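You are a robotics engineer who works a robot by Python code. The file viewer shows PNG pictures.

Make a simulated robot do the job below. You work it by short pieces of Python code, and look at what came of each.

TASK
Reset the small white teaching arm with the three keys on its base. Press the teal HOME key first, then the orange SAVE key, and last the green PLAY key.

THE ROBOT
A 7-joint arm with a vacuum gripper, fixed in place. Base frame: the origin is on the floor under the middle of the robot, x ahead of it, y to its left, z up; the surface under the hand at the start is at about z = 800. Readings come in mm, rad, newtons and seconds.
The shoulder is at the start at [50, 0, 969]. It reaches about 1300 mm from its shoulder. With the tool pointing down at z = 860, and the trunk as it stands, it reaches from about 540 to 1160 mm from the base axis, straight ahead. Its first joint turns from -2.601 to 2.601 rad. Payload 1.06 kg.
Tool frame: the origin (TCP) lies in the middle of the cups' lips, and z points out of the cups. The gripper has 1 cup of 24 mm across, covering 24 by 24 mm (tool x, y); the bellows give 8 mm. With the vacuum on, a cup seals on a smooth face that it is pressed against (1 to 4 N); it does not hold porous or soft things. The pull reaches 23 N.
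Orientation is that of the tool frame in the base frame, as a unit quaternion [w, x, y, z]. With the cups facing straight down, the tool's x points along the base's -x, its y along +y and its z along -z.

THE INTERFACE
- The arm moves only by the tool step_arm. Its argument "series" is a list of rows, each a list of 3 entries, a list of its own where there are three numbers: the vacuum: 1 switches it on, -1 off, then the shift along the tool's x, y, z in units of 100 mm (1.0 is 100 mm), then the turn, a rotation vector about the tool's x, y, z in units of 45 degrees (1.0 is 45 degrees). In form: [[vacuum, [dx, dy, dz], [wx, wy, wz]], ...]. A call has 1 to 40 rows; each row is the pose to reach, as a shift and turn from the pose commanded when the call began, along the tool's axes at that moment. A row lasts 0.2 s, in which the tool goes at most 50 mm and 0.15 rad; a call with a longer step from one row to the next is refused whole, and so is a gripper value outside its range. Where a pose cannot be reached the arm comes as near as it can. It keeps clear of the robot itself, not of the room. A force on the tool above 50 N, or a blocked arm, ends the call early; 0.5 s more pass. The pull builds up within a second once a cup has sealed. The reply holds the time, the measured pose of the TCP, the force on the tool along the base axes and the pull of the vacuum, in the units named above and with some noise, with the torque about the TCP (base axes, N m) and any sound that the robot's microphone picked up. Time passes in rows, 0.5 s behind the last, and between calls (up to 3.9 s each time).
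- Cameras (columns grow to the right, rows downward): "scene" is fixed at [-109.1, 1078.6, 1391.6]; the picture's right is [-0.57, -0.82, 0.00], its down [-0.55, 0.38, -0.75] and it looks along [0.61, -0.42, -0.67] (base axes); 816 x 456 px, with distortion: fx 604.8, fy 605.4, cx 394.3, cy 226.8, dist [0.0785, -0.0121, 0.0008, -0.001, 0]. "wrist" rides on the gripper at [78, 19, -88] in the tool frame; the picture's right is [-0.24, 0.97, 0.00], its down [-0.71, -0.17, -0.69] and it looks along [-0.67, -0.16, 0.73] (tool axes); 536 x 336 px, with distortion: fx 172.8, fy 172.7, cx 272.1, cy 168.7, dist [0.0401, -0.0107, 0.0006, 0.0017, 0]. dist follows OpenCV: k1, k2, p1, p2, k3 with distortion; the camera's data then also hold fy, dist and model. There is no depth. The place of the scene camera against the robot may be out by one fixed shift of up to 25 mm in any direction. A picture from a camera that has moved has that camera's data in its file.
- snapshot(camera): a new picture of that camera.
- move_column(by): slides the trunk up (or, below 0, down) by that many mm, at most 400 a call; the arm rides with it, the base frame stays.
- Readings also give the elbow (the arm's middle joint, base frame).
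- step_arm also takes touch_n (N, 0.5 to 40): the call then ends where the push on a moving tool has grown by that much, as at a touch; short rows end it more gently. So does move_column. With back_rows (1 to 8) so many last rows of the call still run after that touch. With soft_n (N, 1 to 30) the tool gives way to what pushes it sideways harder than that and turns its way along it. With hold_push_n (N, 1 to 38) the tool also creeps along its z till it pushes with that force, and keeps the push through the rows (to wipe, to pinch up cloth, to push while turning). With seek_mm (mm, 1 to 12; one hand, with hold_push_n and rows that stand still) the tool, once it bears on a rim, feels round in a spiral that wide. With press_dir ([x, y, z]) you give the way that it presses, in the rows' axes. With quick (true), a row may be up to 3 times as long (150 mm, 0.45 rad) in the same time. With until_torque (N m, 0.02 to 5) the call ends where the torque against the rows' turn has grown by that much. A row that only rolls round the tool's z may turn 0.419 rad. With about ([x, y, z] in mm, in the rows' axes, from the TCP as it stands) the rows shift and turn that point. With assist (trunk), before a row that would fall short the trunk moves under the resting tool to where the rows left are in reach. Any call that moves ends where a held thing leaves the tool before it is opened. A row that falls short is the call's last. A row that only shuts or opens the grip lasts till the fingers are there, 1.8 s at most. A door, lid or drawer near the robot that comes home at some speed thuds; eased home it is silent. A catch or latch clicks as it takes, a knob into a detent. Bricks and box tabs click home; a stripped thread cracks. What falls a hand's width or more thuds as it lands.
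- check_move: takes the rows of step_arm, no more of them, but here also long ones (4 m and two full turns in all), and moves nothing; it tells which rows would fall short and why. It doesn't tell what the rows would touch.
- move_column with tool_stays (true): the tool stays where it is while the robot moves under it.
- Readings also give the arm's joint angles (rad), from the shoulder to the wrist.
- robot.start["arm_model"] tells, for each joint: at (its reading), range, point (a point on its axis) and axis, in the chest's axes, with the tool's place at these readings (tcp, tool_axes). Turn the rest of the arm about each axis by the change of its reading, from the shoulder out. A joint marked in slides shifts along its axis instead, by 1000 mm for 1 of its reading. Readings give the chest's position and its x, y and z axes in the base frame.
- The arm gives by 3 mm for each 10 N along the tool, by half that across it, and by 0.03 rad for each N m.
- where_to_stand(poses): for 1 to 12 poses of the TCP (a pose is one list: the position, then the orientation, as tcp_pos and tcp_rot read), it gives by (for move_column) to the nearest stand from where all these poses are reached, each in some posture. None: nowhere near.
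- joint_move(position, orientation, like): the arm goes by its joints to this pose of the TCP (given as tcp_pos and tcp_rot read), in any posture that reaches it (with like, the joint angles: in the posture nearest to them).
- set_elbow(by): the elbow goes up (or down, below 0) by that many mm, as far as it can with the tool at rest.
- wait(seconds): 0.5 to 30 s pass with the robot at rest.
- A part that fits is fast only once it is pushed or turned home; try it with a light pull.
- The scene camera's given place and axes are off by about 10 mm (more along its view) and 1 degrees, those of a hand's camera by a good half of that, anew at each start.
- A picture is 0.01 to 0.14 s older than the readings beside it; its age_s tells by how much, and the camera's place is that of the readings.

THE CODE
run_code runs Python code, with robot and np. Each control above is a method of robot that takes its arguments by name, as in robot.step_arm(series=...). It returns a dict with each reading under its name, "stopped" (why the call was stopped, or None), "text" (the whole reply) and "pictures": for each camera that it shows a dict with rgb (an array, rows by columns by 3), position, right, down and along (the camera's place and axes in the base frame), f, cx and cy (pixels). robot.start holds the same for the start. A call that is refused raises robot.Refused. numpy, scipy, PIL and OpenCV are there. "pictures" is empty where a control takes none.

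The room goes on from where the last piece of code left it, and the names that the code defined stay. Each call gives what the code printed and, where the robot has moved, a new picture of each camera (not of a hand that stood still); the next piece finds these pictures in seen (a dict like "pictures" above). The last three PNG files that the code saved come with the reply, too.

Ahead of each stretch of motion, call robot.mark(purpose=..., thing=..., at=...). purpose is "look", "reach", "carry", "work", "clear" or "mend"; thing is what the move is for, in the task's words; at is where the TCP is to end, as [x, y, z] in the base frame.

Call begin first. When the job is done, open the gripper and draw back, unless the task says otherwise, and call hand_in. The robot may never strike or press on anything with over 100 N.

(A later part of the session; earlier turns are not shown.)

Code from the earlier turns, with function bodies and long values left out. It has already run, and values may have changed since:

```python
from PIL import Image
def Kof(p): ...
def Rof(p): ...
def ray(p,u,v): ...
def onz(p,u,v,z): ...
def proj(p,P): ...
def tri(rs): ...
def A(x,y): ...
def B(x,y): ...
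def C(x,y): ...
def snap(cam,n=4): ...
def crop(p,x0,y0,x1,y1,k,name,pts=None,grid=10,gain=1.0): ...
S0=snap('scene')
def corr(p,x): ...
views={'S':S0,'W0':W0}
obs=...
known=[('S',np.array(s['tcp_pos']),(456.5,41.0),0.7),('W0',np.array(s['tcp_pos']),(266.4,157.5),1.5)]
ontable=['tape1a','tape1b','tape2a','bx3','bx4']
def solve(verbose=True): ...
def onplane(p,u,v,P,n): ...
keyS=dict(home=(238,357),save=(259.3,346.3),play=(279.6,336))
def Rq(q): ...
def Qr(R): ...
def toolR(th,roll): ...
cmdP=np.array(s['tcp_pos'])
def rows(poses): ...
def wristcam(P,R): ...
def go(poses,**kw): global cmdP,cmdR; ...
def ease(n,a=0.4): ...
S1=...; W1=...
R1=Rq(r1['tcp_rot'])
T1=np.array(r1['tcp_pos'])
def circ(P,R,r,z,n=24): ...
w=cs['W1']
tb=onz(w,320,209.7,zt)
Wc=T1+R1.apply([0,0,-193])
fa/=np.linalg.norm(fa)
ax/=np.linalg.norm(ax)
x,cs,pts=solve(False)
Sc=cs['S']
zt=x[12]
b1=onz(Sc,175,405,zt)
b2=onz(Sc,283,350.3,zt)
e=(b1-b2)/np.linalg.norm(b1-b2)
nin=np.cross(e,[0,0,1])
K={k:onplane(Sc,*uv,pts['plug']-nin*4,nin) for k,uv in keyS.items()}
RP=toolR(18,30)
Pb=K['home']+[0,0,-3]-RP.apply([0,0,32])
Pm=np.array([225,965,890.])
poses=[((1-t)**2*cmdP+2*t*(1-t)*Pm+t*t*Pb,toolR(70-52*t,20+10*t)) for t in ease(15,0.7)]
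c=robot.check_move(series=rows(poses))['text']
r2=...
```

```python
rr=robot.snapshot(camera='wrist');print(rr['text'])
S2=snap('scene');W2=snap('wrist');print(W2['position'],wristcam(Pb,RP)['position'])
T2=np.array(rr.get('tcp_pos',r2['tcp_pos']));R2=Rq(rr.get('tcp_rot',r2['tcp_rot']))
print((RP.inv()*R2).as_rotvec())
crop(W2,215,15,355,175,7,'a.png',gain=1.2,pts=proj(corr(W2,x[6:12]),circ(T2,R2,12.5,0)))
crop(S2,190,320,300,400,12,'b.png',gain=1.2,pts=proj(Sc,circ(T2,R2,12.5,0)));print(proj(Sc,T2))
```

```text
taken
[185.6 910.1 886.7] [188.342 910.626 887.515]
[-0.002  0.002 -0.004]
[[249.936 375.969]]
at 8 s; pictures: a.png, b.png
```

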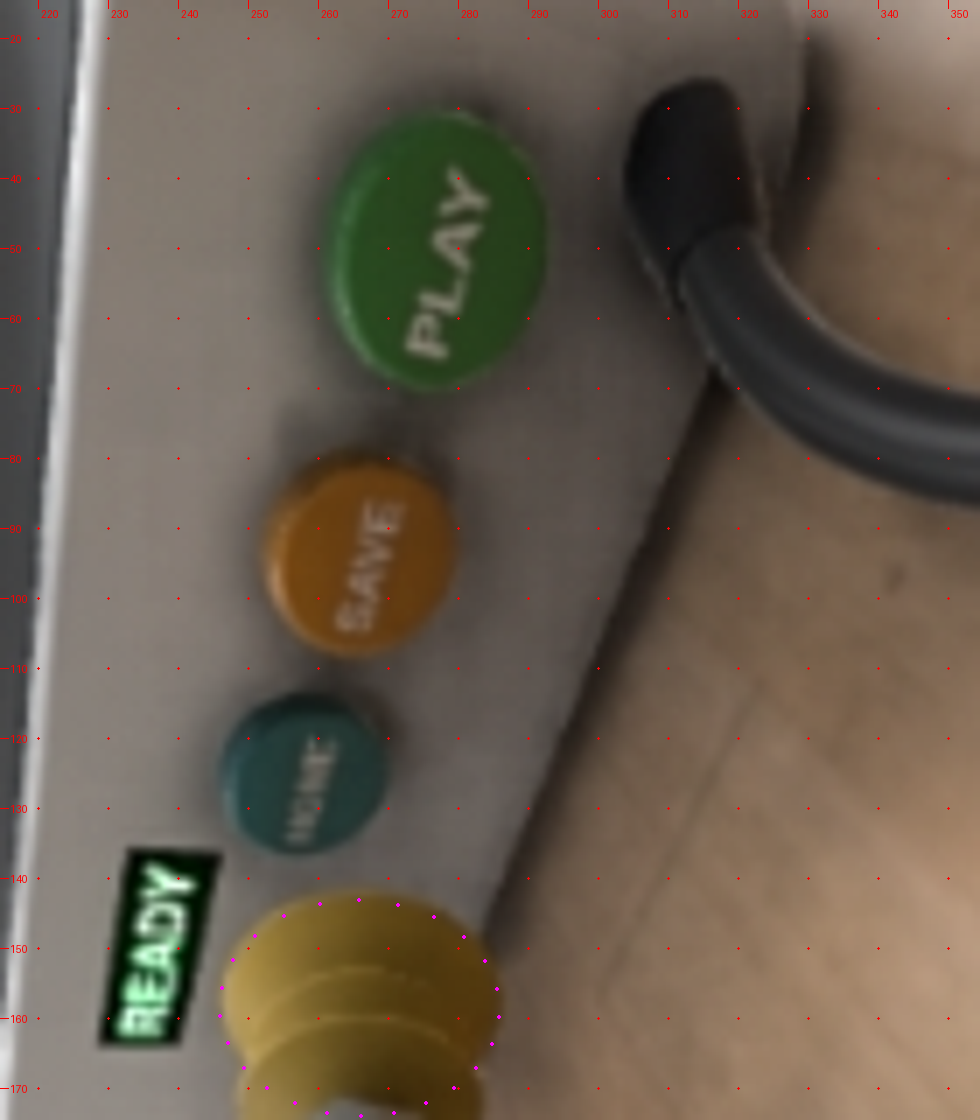

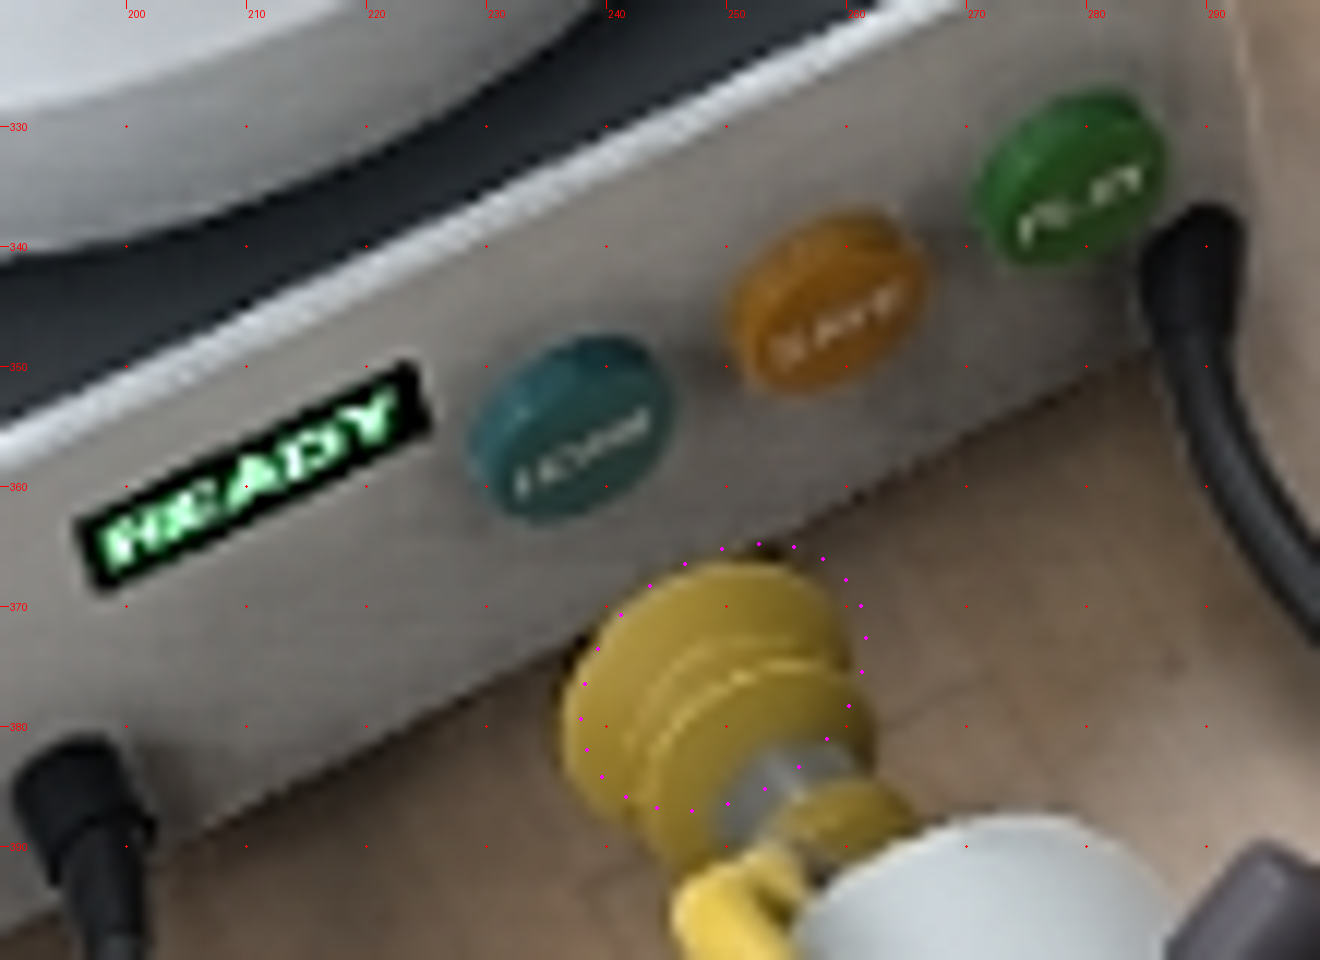

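```python
views['W2']=W2
obs['home']={'S':(237.9,357.0),'W2':(258.7,127.2)}
obs['save']={'S':(259.3,346.5),'W2':(266.9,95.6)}
obs['play']={'S':(279.7,336.3),'W2':(277.8,52.3)}
obs['d1']={'S':(195.6,363.2),'W2':(228.3,164)}
obs['d2']={'S':(198,369),'W2':(240,164)}
obs['d3']={'S':(223.8,349.5),'W2':(232.8,135.6)}
obs['d4']={'S':(225.6,355.4),'W2':(246.3,136.4)}
obs['knot2']={'S':(287.3,374.8),'W2':(342.4,97)};ontable.append('knot2')
obs['scr']={'S':(238,393.7),'W2':(300.5,157)};ontable.append('scr')
known.append(('S',T2,(248.4,377.2),0.4))
known[1]=('W0',known[1][1],(266.0,157.3),0.6)
x,cs,pts=solve()
Sc=cs['S'];zt=x[12]
K={k:pts[k] for k in keyS}
w=cs['W2'];X=np.array([1.,0,0])
print('key size',[onplane(w,*p,K['play'],X)-K['play'] for p in [(262,52),(292.7,50),(275,70.3),(279,30.5)]])
print('plug',[onplane(w,*p,pts['d3'],X) for p in [(303.7,39),(313,25.5),(320.5,33)]])
```

```text
cost 24.283984218104248 
 [ 13.495  17.187  13.728  -0.005  -0.004  -0.008   3.051   6.402  11.876   0.011   0.009   0.015 799.4  ] 
 [2.275 1.377 1.033 0.002 0.003 0.002 0.427 0.415 0.83  0.002 0.002 0.002 1.117]
tape1a [801.857 839.821 799.788] [3.397 1.354 1.394] [array([ 0. , -0.2]), array([ 0.1, -0.1]), array([ 0.1, -0. ])]
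tape1b [823.959 842.987 800.214] [3.582 1.408 1.412] [array([-0.2, -0.1]), array([-0.3, -0.1]), array([ 0.2, -0.1])]
tape2a [842.73  852.182 799.979] [3.714 1.457 1.404] [array([-0.1, -0.3]), array([0.1, 0. ]), array([ 0.3, -0.2])]
plate [397.999 877.927 804.129] [0.94  0.804 1.34 ] [array([0.6, 1. ]), array([0.8, 0.4]), array([-0.9, -0.5])]
n1 [734.192 645.65  819.444] [5.46  2.026 3.405] [array([-0.2, -0.2]), array([-0.2, -0.5])]
n2 [736.521 697.221 821.436] [4.718 1.632 2.894] [array([0.1, 0.2]), array([0.1, 0.3])]
n3 [772.066 688.552 820.743] [5.301 1.779 3.082] [array([0., 0.]), array([0., 0.])]
n4 [814.658 668.645 819.833] [6.241 2.061 3.424] [array([0., 0.]), array([0., 0.])]
bx1 [866.331 686.387 847.967] [6.508 2.038 3.118] [array([-0. , -0.1]), array([-0. , -0.1])]
bx2 [718.537 730.029 844.279] [3.951 1.394 2.376] [array([0., 0.]), array([0., 0.])]
bx3 [718.227 729.858 800.118] [3.155 1.368 1.44 ] [array([0.1, 0.4]), array([-0. ,  0.6])]
bx4 [686.6   621.867 800.043] [3.064 1.502 1.484] [array([0. , 0.3]), array([-0. ,  0.4])]
bx5 [836.537 577.113 845.146] [8.36  3.256 4.285] [array([0.1, 0.3]), array([0.1, 0.5])]
blue [ 672.135 1030.151  830.854] [2.261 1.346 1.251] [array([0.1, 0.4]), array([0.3, 0.3]), array([-0.2, -0.3])]
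red [682.419 989.658 833.387] [2.329 1.302 1.285] [array([-0.1,  0. ]), array([-0.1, -0.3]), array([-0.3,  0.1])]
matC [ 693.689 1101.192  808.866] [2.561 1.569 1.373] [array([-0.1, -0.6]), array([-0.5, -0.5]), array([0.5, 0.7])]
matD [ 577.77  1101.541  808.327] [1.899 1.274 1.186] [array([0.2, 0.3]), array([0.2, 0.6])]
matA [694.072 890.317 807.71 ] [2.744 1.213 1.657] [array([-0.1, -0.1]), array([-0.1, -0.4]), array([-0.1, -0. ])]
slot [ 724.338 1103.869  808.346] [2.79  1.642 1.422] [array([-0., -0.]), array([-0., -0.])]
basetop [449.401 918.645 862.639] [1.16  0.943 1.12 ] [array([-1. , -1.1]), array([-0.5, -1.3]), array([ 0.2, -0.3])]
sdtip [ 88.705 746.312 807.52 ] [0.579 0.71  1.182] [array([-0.4,  0.1]), array([ 0.2, -0.1])]
sdmid [101.675 753.925 809.373] [0.571 0.686 1.192] [array([ 0.3, -0. ]), array([-0.1,  0.1])]
plug [298.056 926.206 814.122] [1.088 0.681 1.509] [array([0., 0.]), array([-0.1,  0. ])]
home [294.933 985.7   833.305] [0.968 0.555 0.738] [array([ 0. , -0.3]), array([0.1, 0.2])]
save [294.184 961.599 833.764] [1.109 0.483 0.776] [array([ 0.1, -0.2]), array([0.1, 0.1])]
play [293.934 937.494 834.129] [1.327 0.437 0.851] [array([ 0.2, -0.3]), array([0.1, 0.2])]
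d1 [ 298.506 1026.343  850.556] [0.827 0.609 0.676] [array([ 0., -0.]), array([0., 0.])]
d2 [ 298.246 1026.116  840.421] [0.848 0.621 0.715] [array([-0. ,  0.1]), array([-0.1, -0.1])]
d3 [298.349 996.669 850.594] [0.881 0.557 0.637] [array([ 0. , -0.1]), array([0. , 0.1])]
d4 [298.453 996.664 840.093] [0.912 0.57  0.691] [array([-0. ,  0.1]), array([-0., -0.])]
knot2 [267.86  945.703 799.81 ] [1.107 0.464 1.219] [array([ 0.1, -0. ]), array([-0.,  0.])]
scr [276.775 999.032 799.306] [0.885 0.637 0.915] [array([ 0.2, -0.1]), array([-0.2,  0.1])]
S [ 0.13  -0.307]
W0 [ 0.043 -0.083]
S [-0.537  0.282]
S [0.035 0.253]
key size [array([0.   , 1.777, 8.954]), array([ 0.   , -3.003, -8.305]), array([ 0.   ,  8.787, -1.103]), array([ 0.   , -9.079,  2.438])]
plug [array([298.349, 928.684, 818.982]), array([298.349, 921.936, 816.129]), array([298.349, 923.749, 809.84 ])]
at 8 s; pictures: none, as the robot has not moved
```

```python
ax=RP.apply([0,0,1])
def contact(k,dz=-3.5): return np.array([K[k][0]-3.7,K[k][1],833.7+dz])
def presspath(Cp,lead):
    ps=list(lead)+[Cp+ax*d for d in np.arange(-2.4,17,1.3)]
    ps+= [ps[-1]-ax*d for d in (8,18,24)]
    return [(p,RP) for p in ps]
Cp=contact('home')
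lead=[cmdP+(Cp-ax*4.5-cmdP)*t for t in np.arange(1,6)/5]
robot.mark(purpose='work',thing='teal HOME key',at=(Cp+ax*6).round(1).tolist())
r3=go(presspath(Cp,lead),touch_n=6,back_rows=3)
print(r3['stopped'])
S3=snap('scene',1);W3=snap('wrist',1)
crop(W3,190,40,370,200,6,'a.png',gain=1.2)
crop(S3,170,300,350,440,7,'b.png',gain=1.2)
```

```text
clock: 13.8
tcp_pos: [286.0, 985.2, 831.4]
tcp_rot: [-0.292, 0.701, -0.405, 0.51]
wrist_force: [0.5, -0.1, -0.3]
ft_torque: [-0.02, -0.01, -0.02]
pull: 0.1
joint angles: [-1.517, 1.492, 0.248, 0.262, -1.26, -1.497, -0.468]
elbow: [99.1, 885.9, 901.1]
joints allow a turn about the tool's z of: [3.316, -2.443]
a touch in row 21; it went on from row 22
trunk travel left (down, up): [-464.0, 246.0]
chest position: [-1.0, 0.9, 968.8]
chest axes: [[1.0, -0.0001, 0.0001], [0.0001, 1.0, -0.0002], [-0.0001, 0.0002, 1.0]]
heard: click
None
at 14 s; pictures: scene, wrist, a.png, b.png
```

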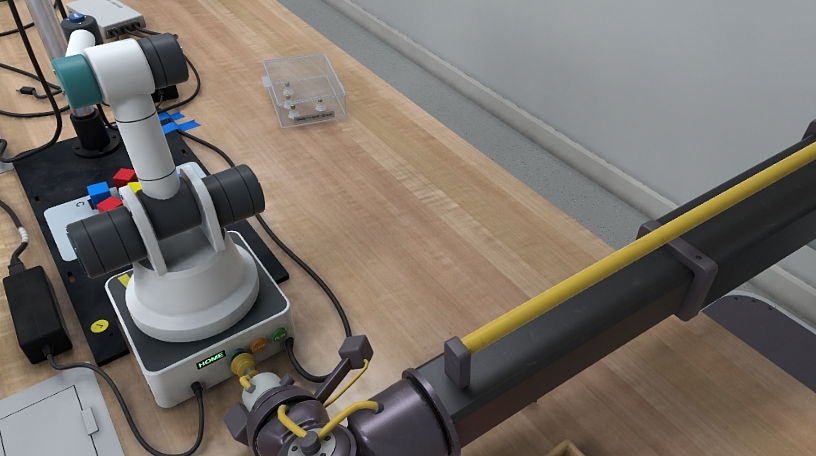

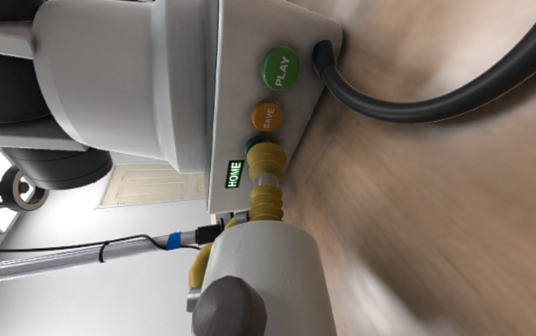

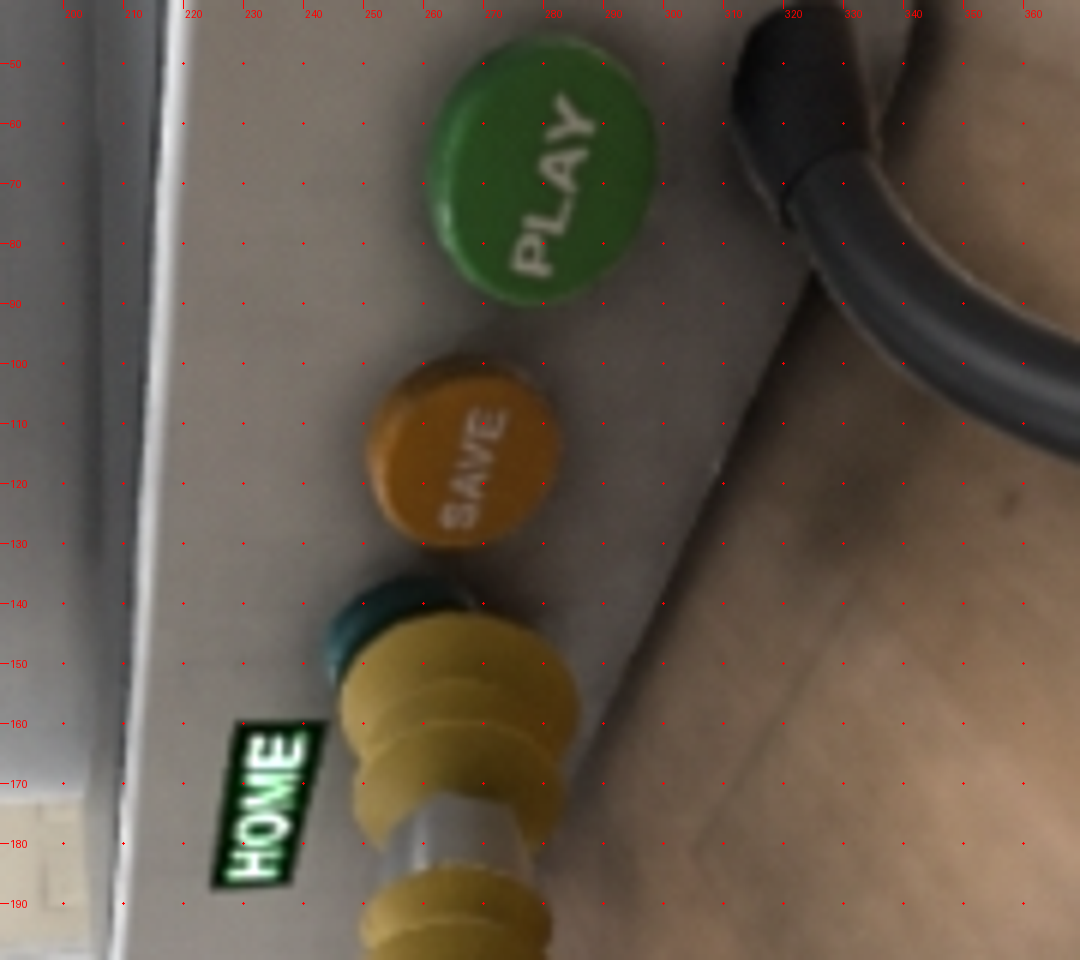

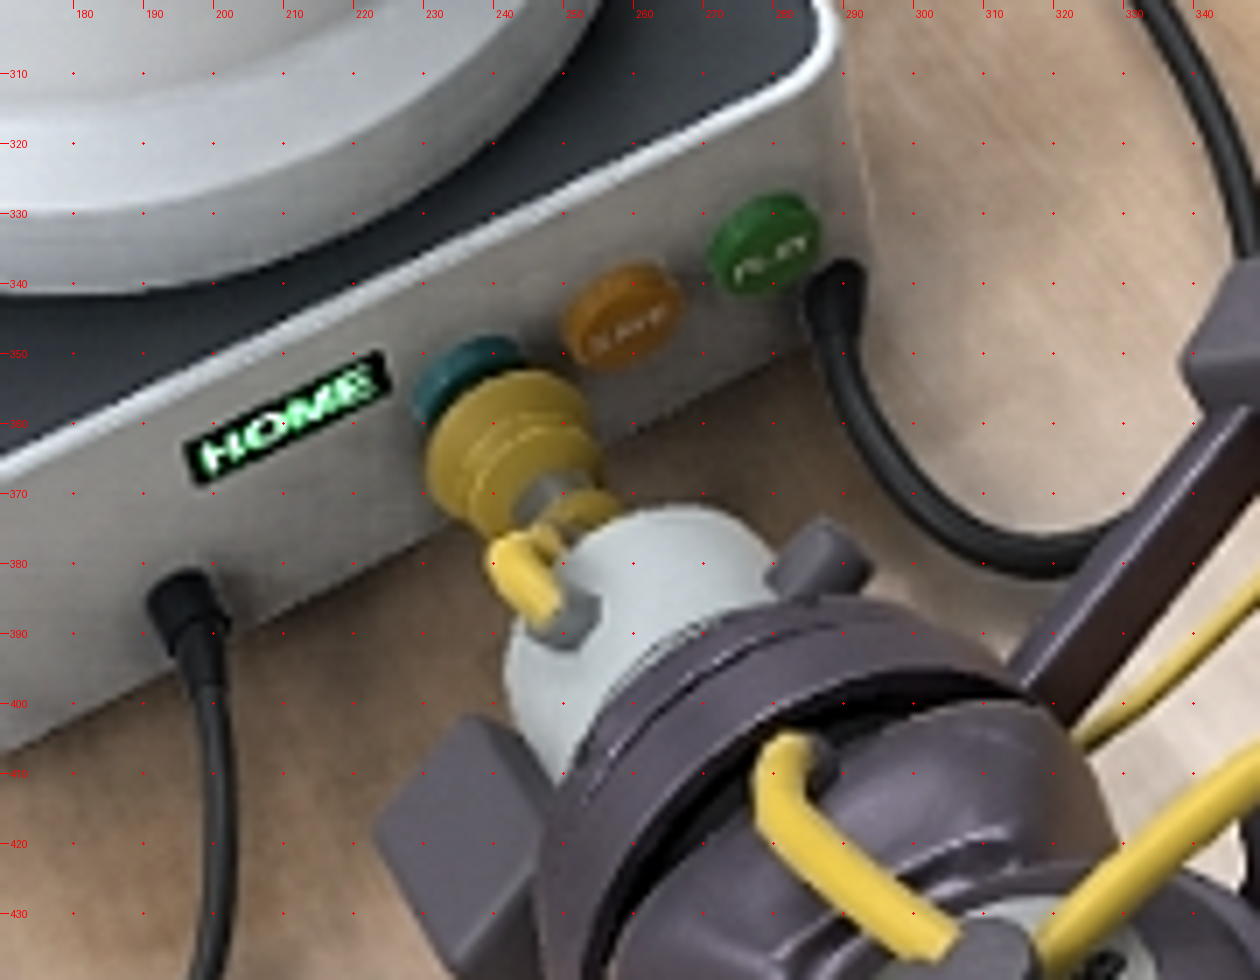

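```python
w=corr(W3,x[6:12]);err=proj(w,[K['save'],K['play']])-[[267.6,116.8],[281,70]];print(err)
cmdP=np.array(r3['tcp_pos'])
def hop(Cp,n=7):
    a=cmdP;d=Cp-ax*4.5;b=a-ax*5+[0,(d[1]-a[1])*0.4,0];c=d-ax*8
    return [(1-t)**3*a+3*t*(1-t)**2*b+3*t*t*(1-t)*c+t**3*d for t in np.arange(1,n+1)/n]
def presspath(Cp,lead):
    ps=list(lead)+[Cp+ax*d for d in np.arange(-2.4,19,1.3)]
    ps+= [ps[-1]-ax*d for d in (8,15,19)]
    return [(p,RP) for p in ps]
if np.abs(err).max()<3:
    Cp=contact('save')
    robot.mark(purpose='work',thing='orange SAVE key',at=(Cp+ax*6).round(1).tolist())
    r4=go(presspath(Cp,hop(Cp)),touch_n=6,back_rows=3)
    cmdP=np.array(r4['tcp_pos'])
    S4=snap('scene',1);W4=snap('wrist',1)
    crop(W4,190,60,370,220,6,'a.png',gain=1.2)
    crop(S4,170,300,350,440,7,'b.png',gain=1.2)
```

```text
[[3.839 0.989]
 [4.413 0.753]]
at 14 s; pictures: none, as the robot has not moved
```

```python
print(W3['position'],W3['age_s'])
S3=snap('scene');W3=snap('wrist');print(W3['position'],W3['age_s'],W3['right'],W2['right'],W3['along'],W2['along'])
T3=np.array(r3['tcp_pos']);R3=Rq(r3['tcp_rot'])
w=corr(W3,x[6:12])
PP=[pts[k] for k in ('home','save','play','d1','d2','d3','d4','knot2','scr')]
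crop(W3,210,40,370,200,7,'a.png',gain=1.3,pts=proj(w,PP+circ(T3,R3,12.5,0)))
crop(S3,190,320,300,400,12,'b.png',gain=1.2,pts=proj(Sc,PP+circ(T3,R3,12.5,0)));print(proj(Sc,T3))
```

```text
[210.2 907.9 882.3] 0.032
[210.2 907.9 882.3] 0.032 [-0.297 -0.285 -0.911] [-0.296 -0.284 -0.912] [ 0.634  0.655 -0.411] [ 0.634  0.655 -0.41 ]
[[242.116 363.411]]
at 14 s; pictures: a.png, b.png
```

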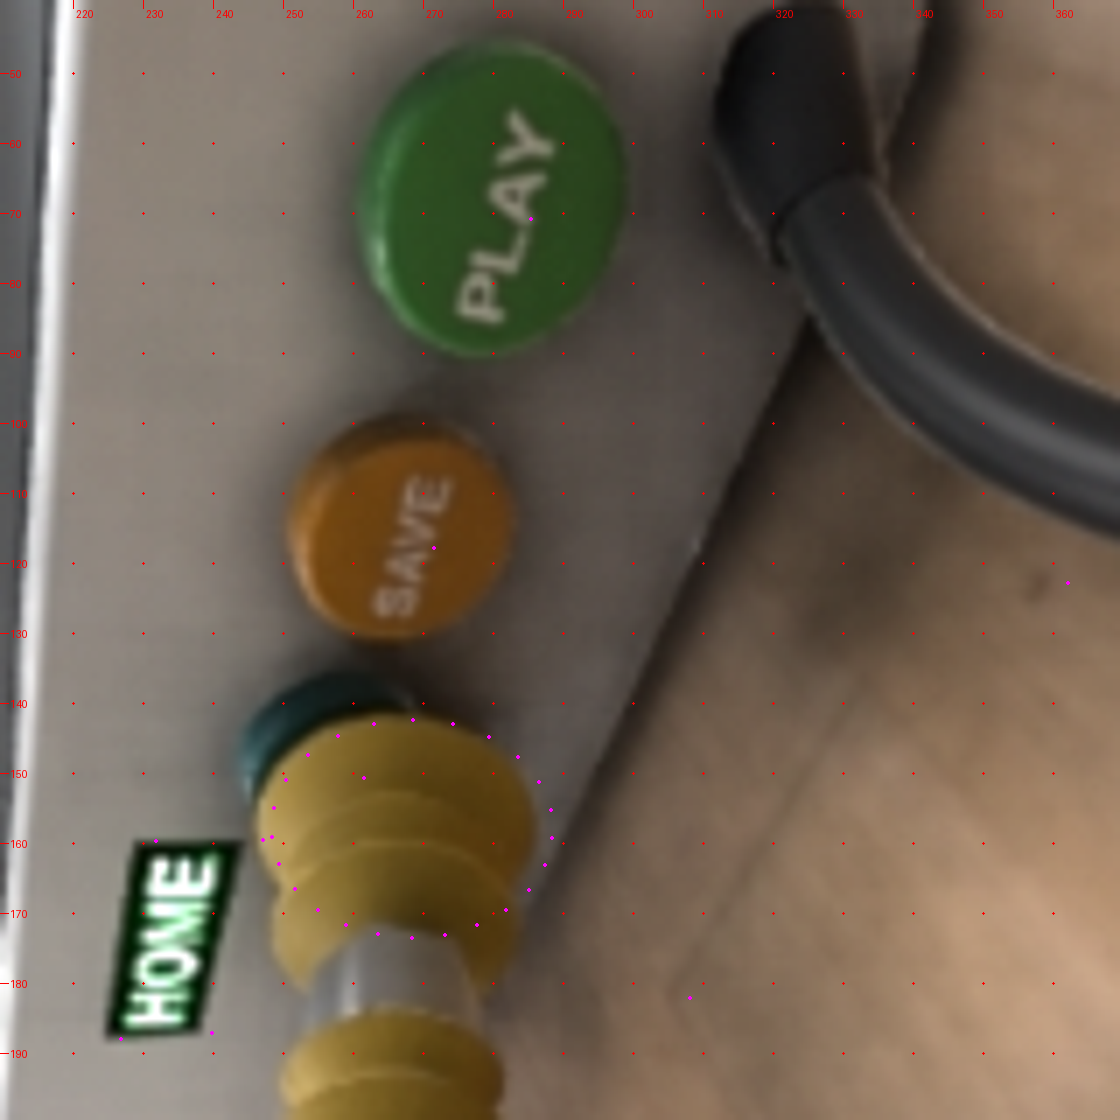

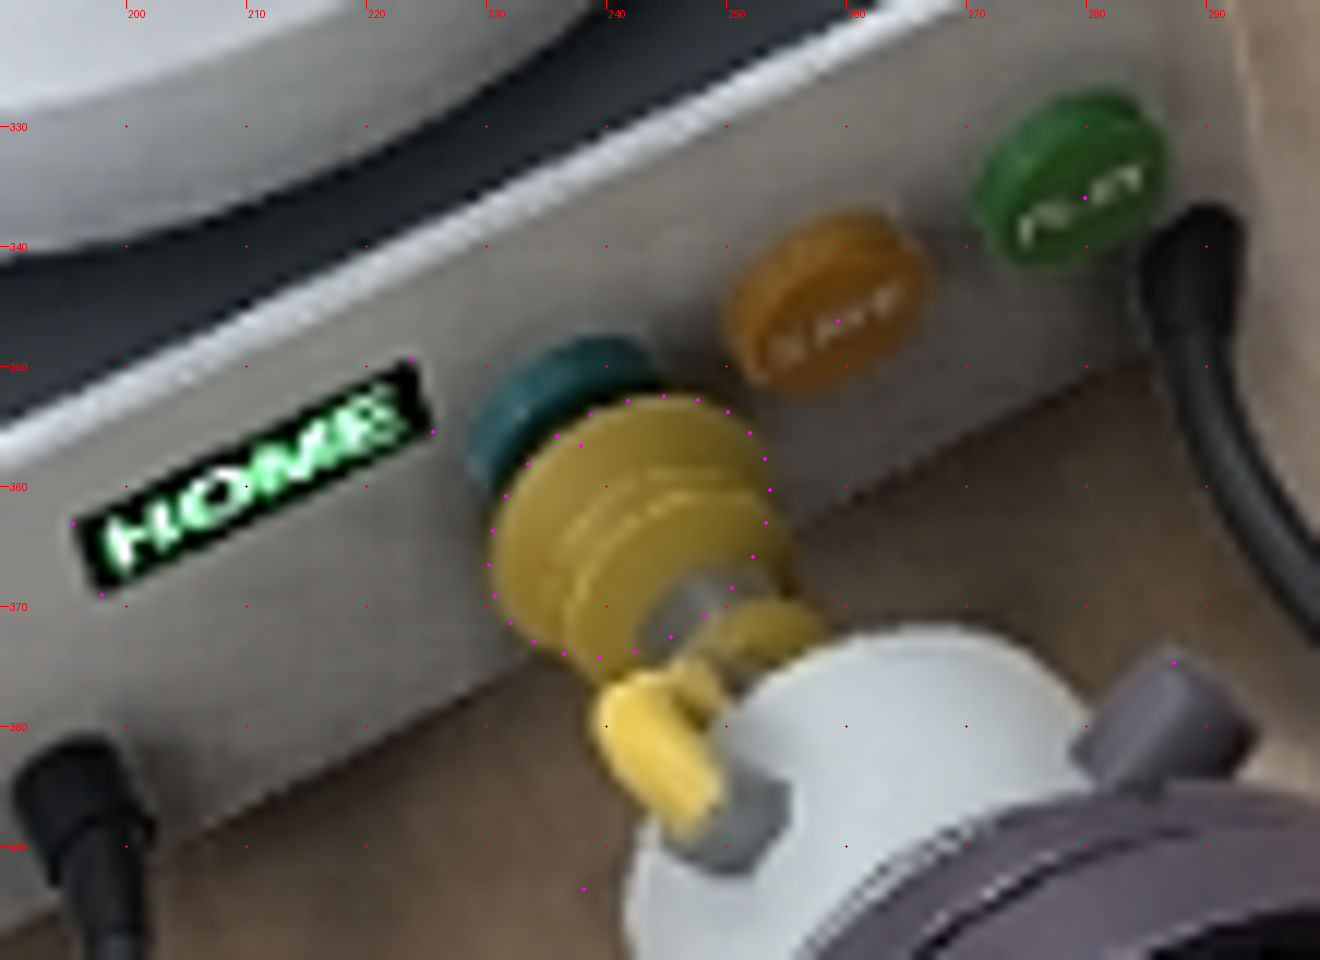

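```python
Cp=contact('save',-3.0)
robot.mark(purpose='work',thing='orange SAVE key',at=(Cp+ax*8).round(1).tolist())
r4=go(presspath(Cp,hop(Cp)),touch_n=6,back_rows=3)
cmdP=np.array(r4['tcp_pos'])
S4=snap('scene',1);W4=snap('wrist',1)
crop(W4,190,60,370,220,6,'a.png',gain=1.2)
crop(S4,190,310,330,420,9,'b.png',gain=1.2,pts=proj(Sc,PP+circ(cmdP,RP,12.5,0)))
```

```text
clock: 19.9
tcp_pos: [285.3, 961.3, 832.7]
tcp_rot: [-0.292, 0.701, -0.405, 0.51]
wrist_force: [-0.2, -0.2, 0.2]
ft_torque: [0.0, 0.02, 0.0]
pull: 0.0
joint angles: [-1.518, 1.492, 0.236, 0.25, -1.26, -1.497, -0.468]
elbow: [94.4, 859.6, 901.6]
joints allow a turn about the tool's z of: [3.316, -2.443]
a touch in row 23; it went on from row 25
trunk travel left (down, up): [-464.0, 246.0]
chest position: [-0.9, 0.9, 968.8]
chest axes: [[1.0, -0.0008, 0.0], [0.0008, 1.0, -0.0002], [0.0, 0.0002, 1.0]]
heard: click
at 20 s; pictures: scene, wrist, a.png, b.png
```

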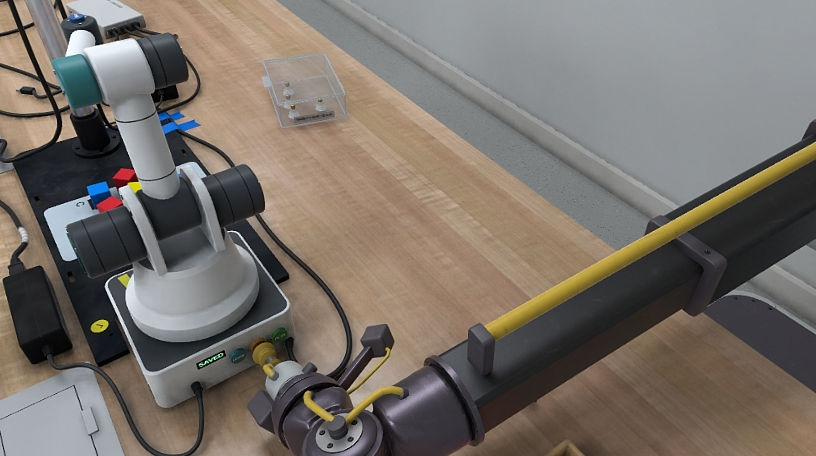

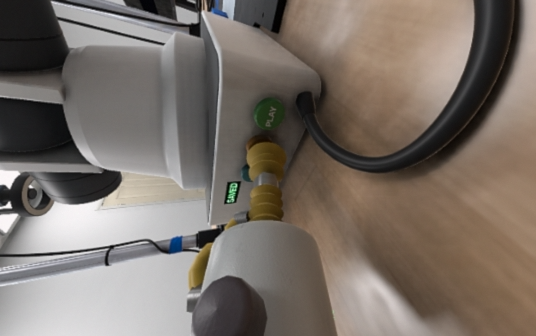

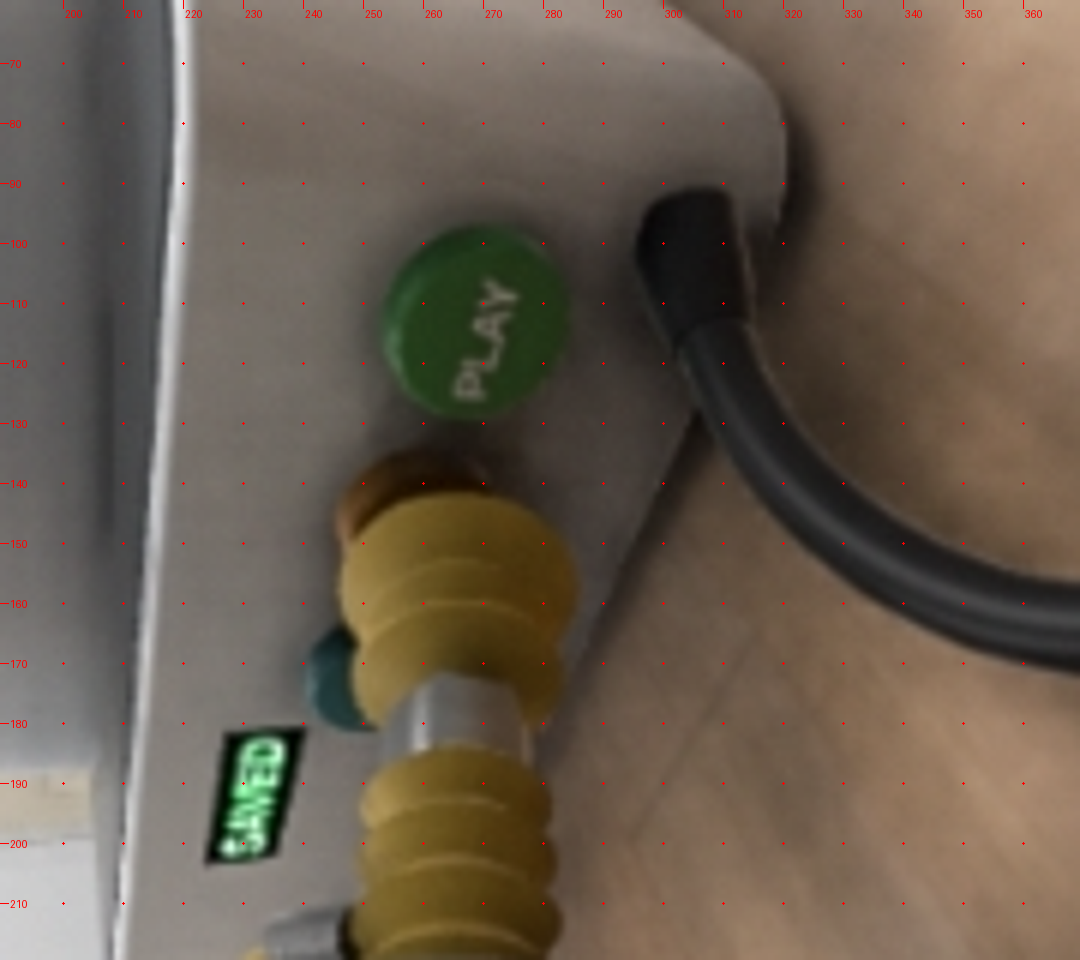

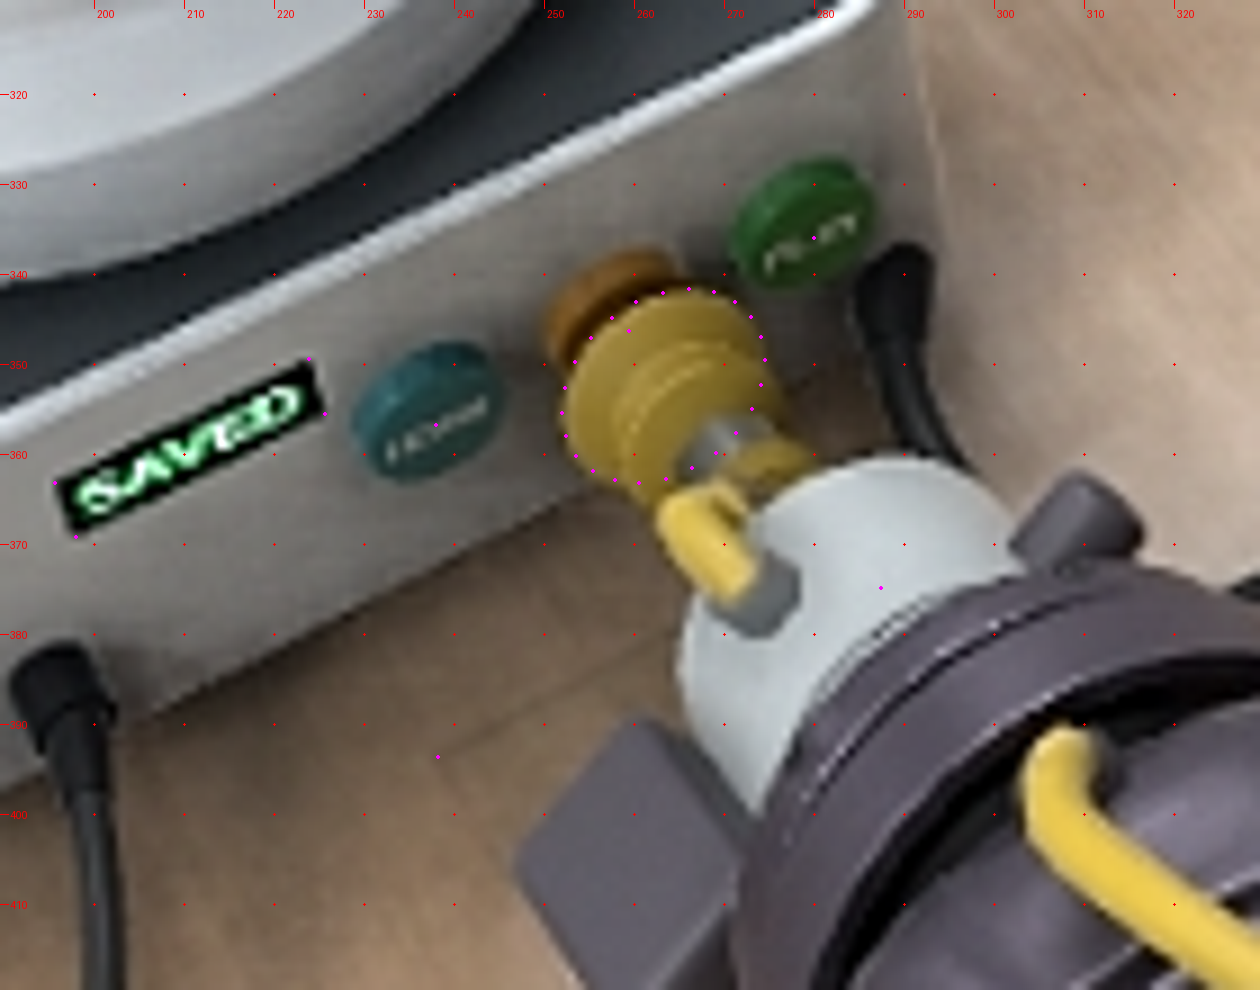

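```python
Cp=contact('play',-2.5)
robot.mark(purpose='work',thing='green PLAY key',at=(Cp+ax*8).round(1).tolist())
r5=go(presspath(Cp,hop(Cp)),touch_n=6,back_rows=3)
cmdP=np.array(r5['tcp_pos'])
S5=snap('scene',1);W5=snap('wrist',1)
crop(W5,190,80,370,240,6,'a.png',gain=1.2)
crop(S5,190,300,330,410,9,'b.png',gain=1.2)
```

```text
clock: 26.1
tcp_pos: [287.1, 937.0, 832.7]
tcp_rot: [-0.292, 0.701, -0.405, 0.51]
wrist_force: [-0.7, 0.4, -0.7]
ft_torque: [-0.04, 0.01, -0.02]
pull: 0.0
joint angles: [-1.517, 1.491, 0.225, 0.239, -1.26, -1.496, -0.466]
elbow: [95.7, 839.9, 901.7]
joints allow a turn about the tool's z of: [3.316, -2.443]
a touch in row 24; it went on from row 25
trunk travel left (down, up): [-464.0, 246.0]
chest position: [-0.9, 0.9, 968.8]
chest axes: [[1.0, -0.0008, 0.0], [0.0008, 1.0, -0.0002], [0.0, 0.0002, 1.0]]
heard: click
at 26 s; pictures: scene, wrist, a.png, b.png
```

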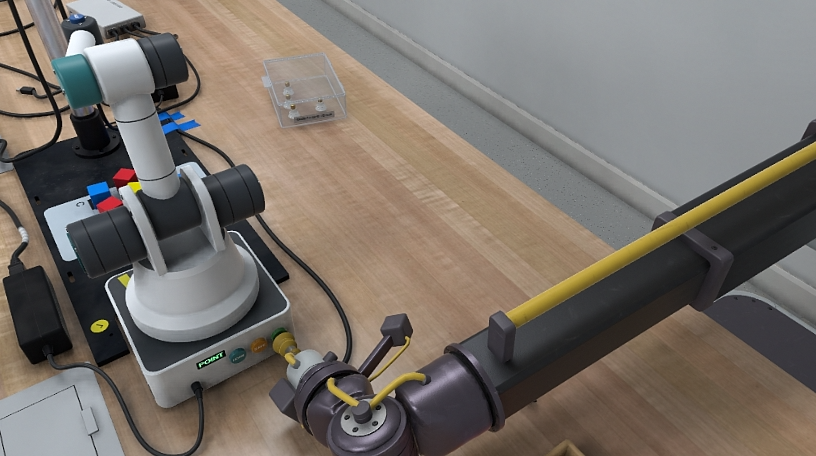

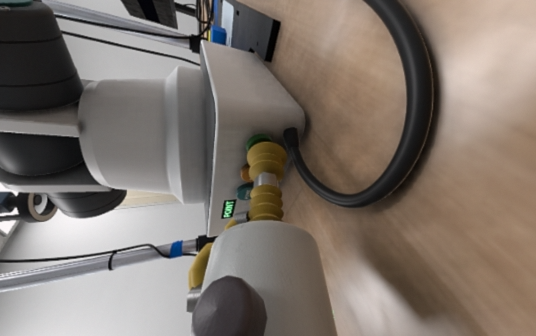

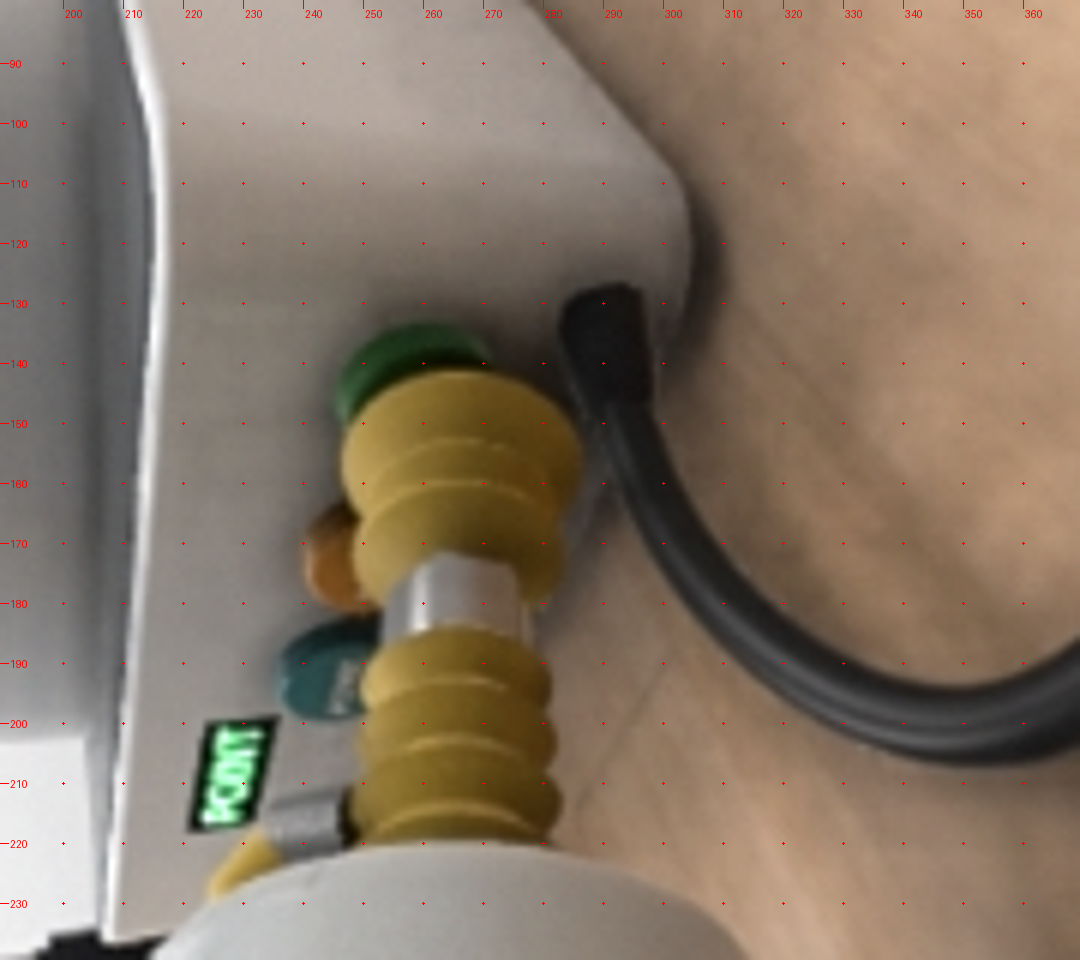

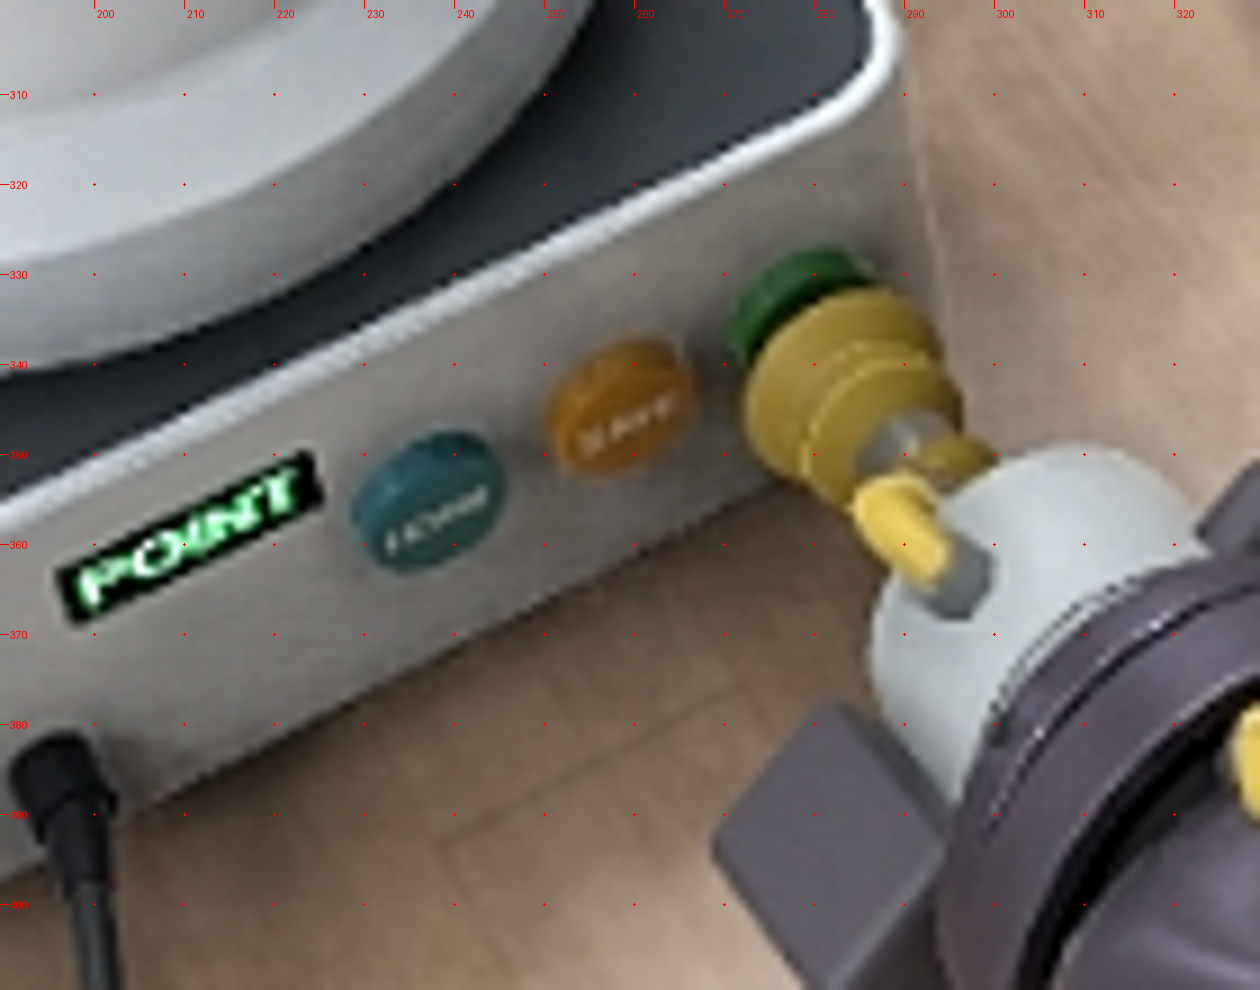

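```python
Pe=np.array([190,850,970.]);Pm=cmdP-ax*80
poses=[((1-t)**2*cmdP+2*t*(1-t)*Pm+t*t*Pe,RP) for t in ease(9,0.6)]
c=robot.check_move(series=rows(poses))['text'];print(c)
if 'every row' in c:
    robot.mark(purpose='clear',thing='small white teaching arm',at=Pe.tolist())
    r6=go(poses)
    S6=snap('scene')
    crop(S6,170,300,330,420,8,'a.png',gain=1.2)
    Image.fromarray(np.clip(np.abs(S6['rgb'].astype(int)-S0['rgb'])*3,0,255).astype(np.uint8)).save('b.png')
```

```text
every row is in reach
clock: 29.2
tcp_pos: [189.0, 847.8, 968.8]
tcp_rot: [-0.292, 0.701, -0.405, 0.51]
wrist_force: [-0.1, -0.3, 0.9]
ft_torque: [-0.01, -0.03, 0.0]
pull: 0.0
joint angles: [-1.623, 1.642, 0.18, 0.192, -1.26, -1.644, -0.579]
elbow: [11.7, 751.8, 1022.8]
joints allow a turn about the tool's z of: [3.491, -2.443]
trunk travel left (down, up): [-464.0, 246.0]
chest position: [-0.9, 0.9, 968.8]
chest axes: [[1.0, 0.0, 0.0], [0.0, 1.0, -0.0002], [0.0, 0.0002, 1.0]]
at 29 s; pictures: scene, wrist, a.png, b.png
```

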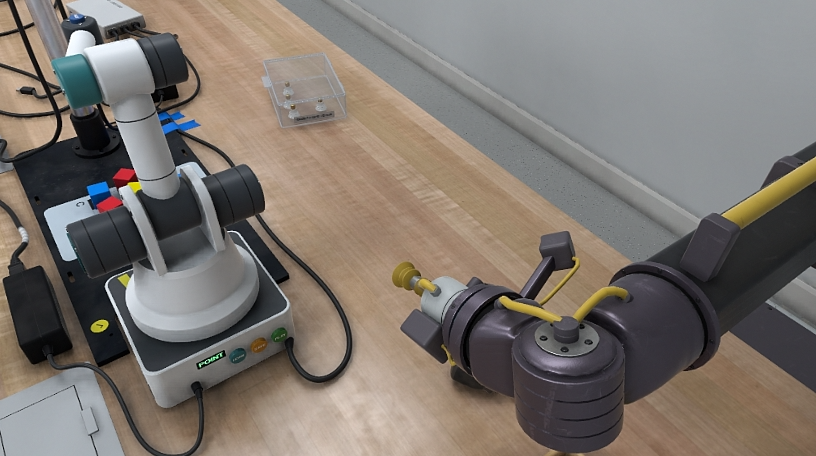

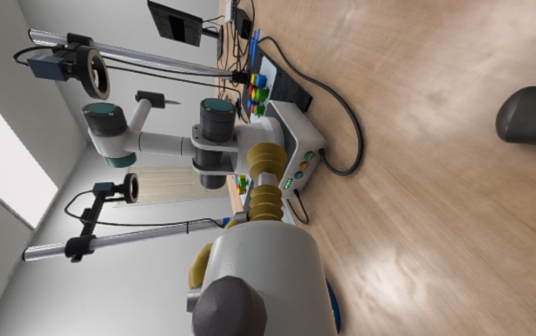

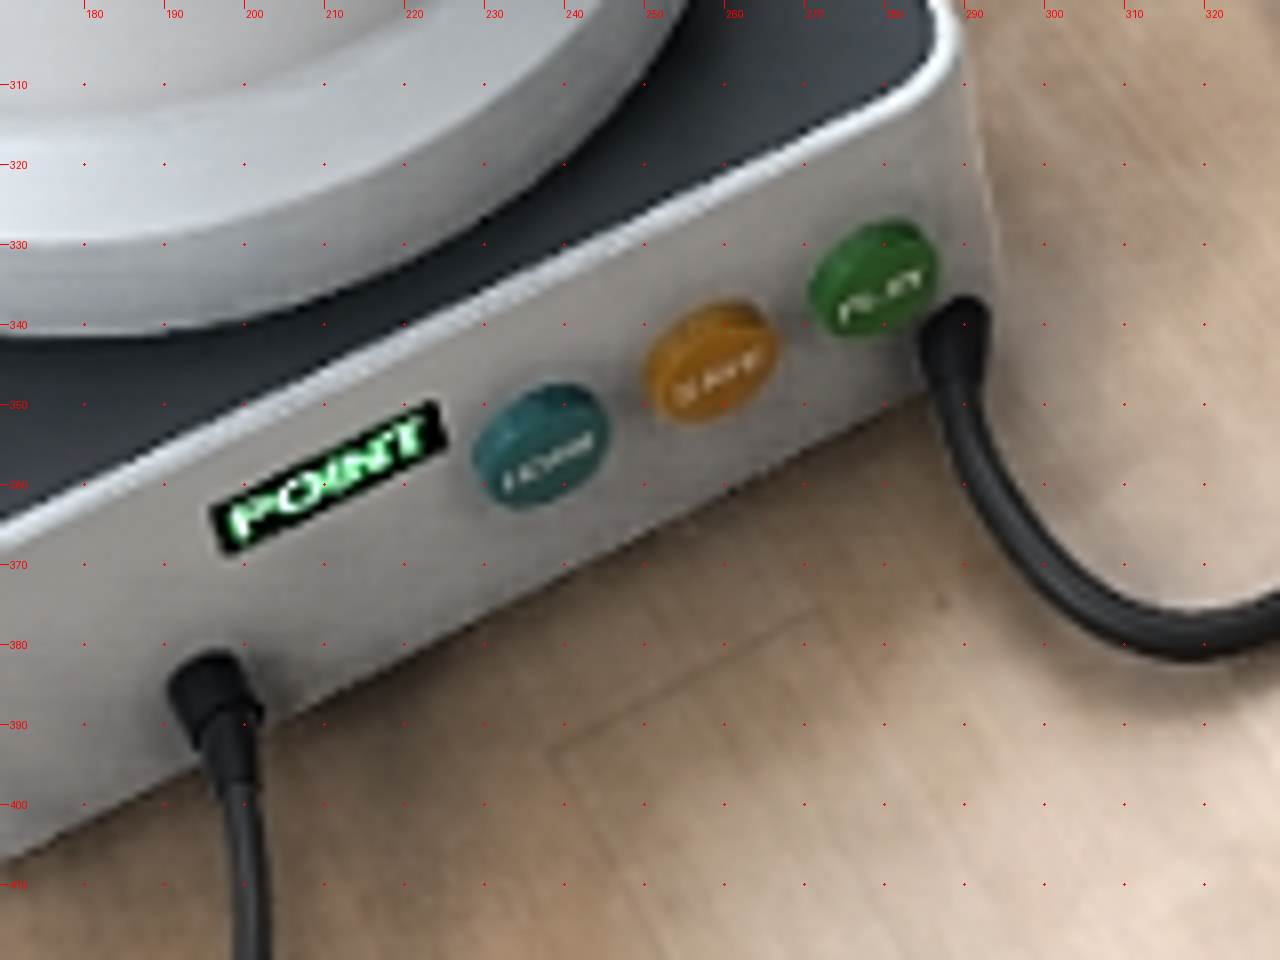

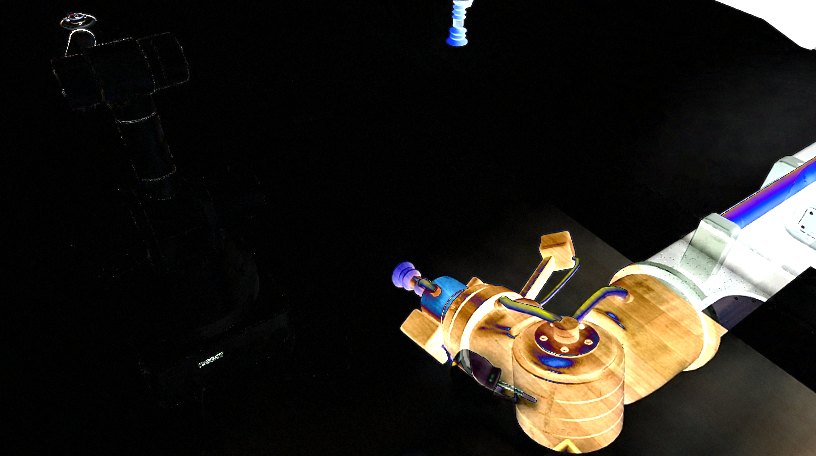

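```python
seq=dict(start=S0,half=S1,before=S2,home=S3,save=S4,play=S5,end=S6)
ks=list(seq);tiles=[]
for a,b in zip(ks,ks[1:]):
    d=np.abs(seq[a]['rgb'][:200,30:230].astype(int)-seq[b]['rgb'][:200,30:230]);print(a,b,(d.max(2)>35).sum());tiles.append(np.clip(d*3,0,255).astype(np.uint8))
Image.fromarray(np.hstack(tiles)).save('a.png')
```

```text
start half 0
half before 0
before home 58
home save 52
save play 63
play end 4
at 29 s; pictures: a.png
```

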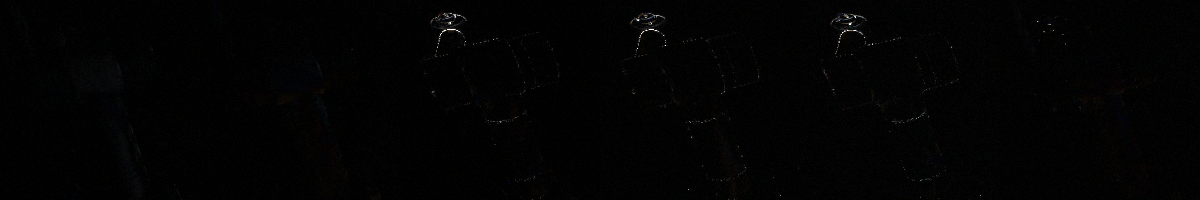

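Request:
hand_in()

```text
Handed in.
```

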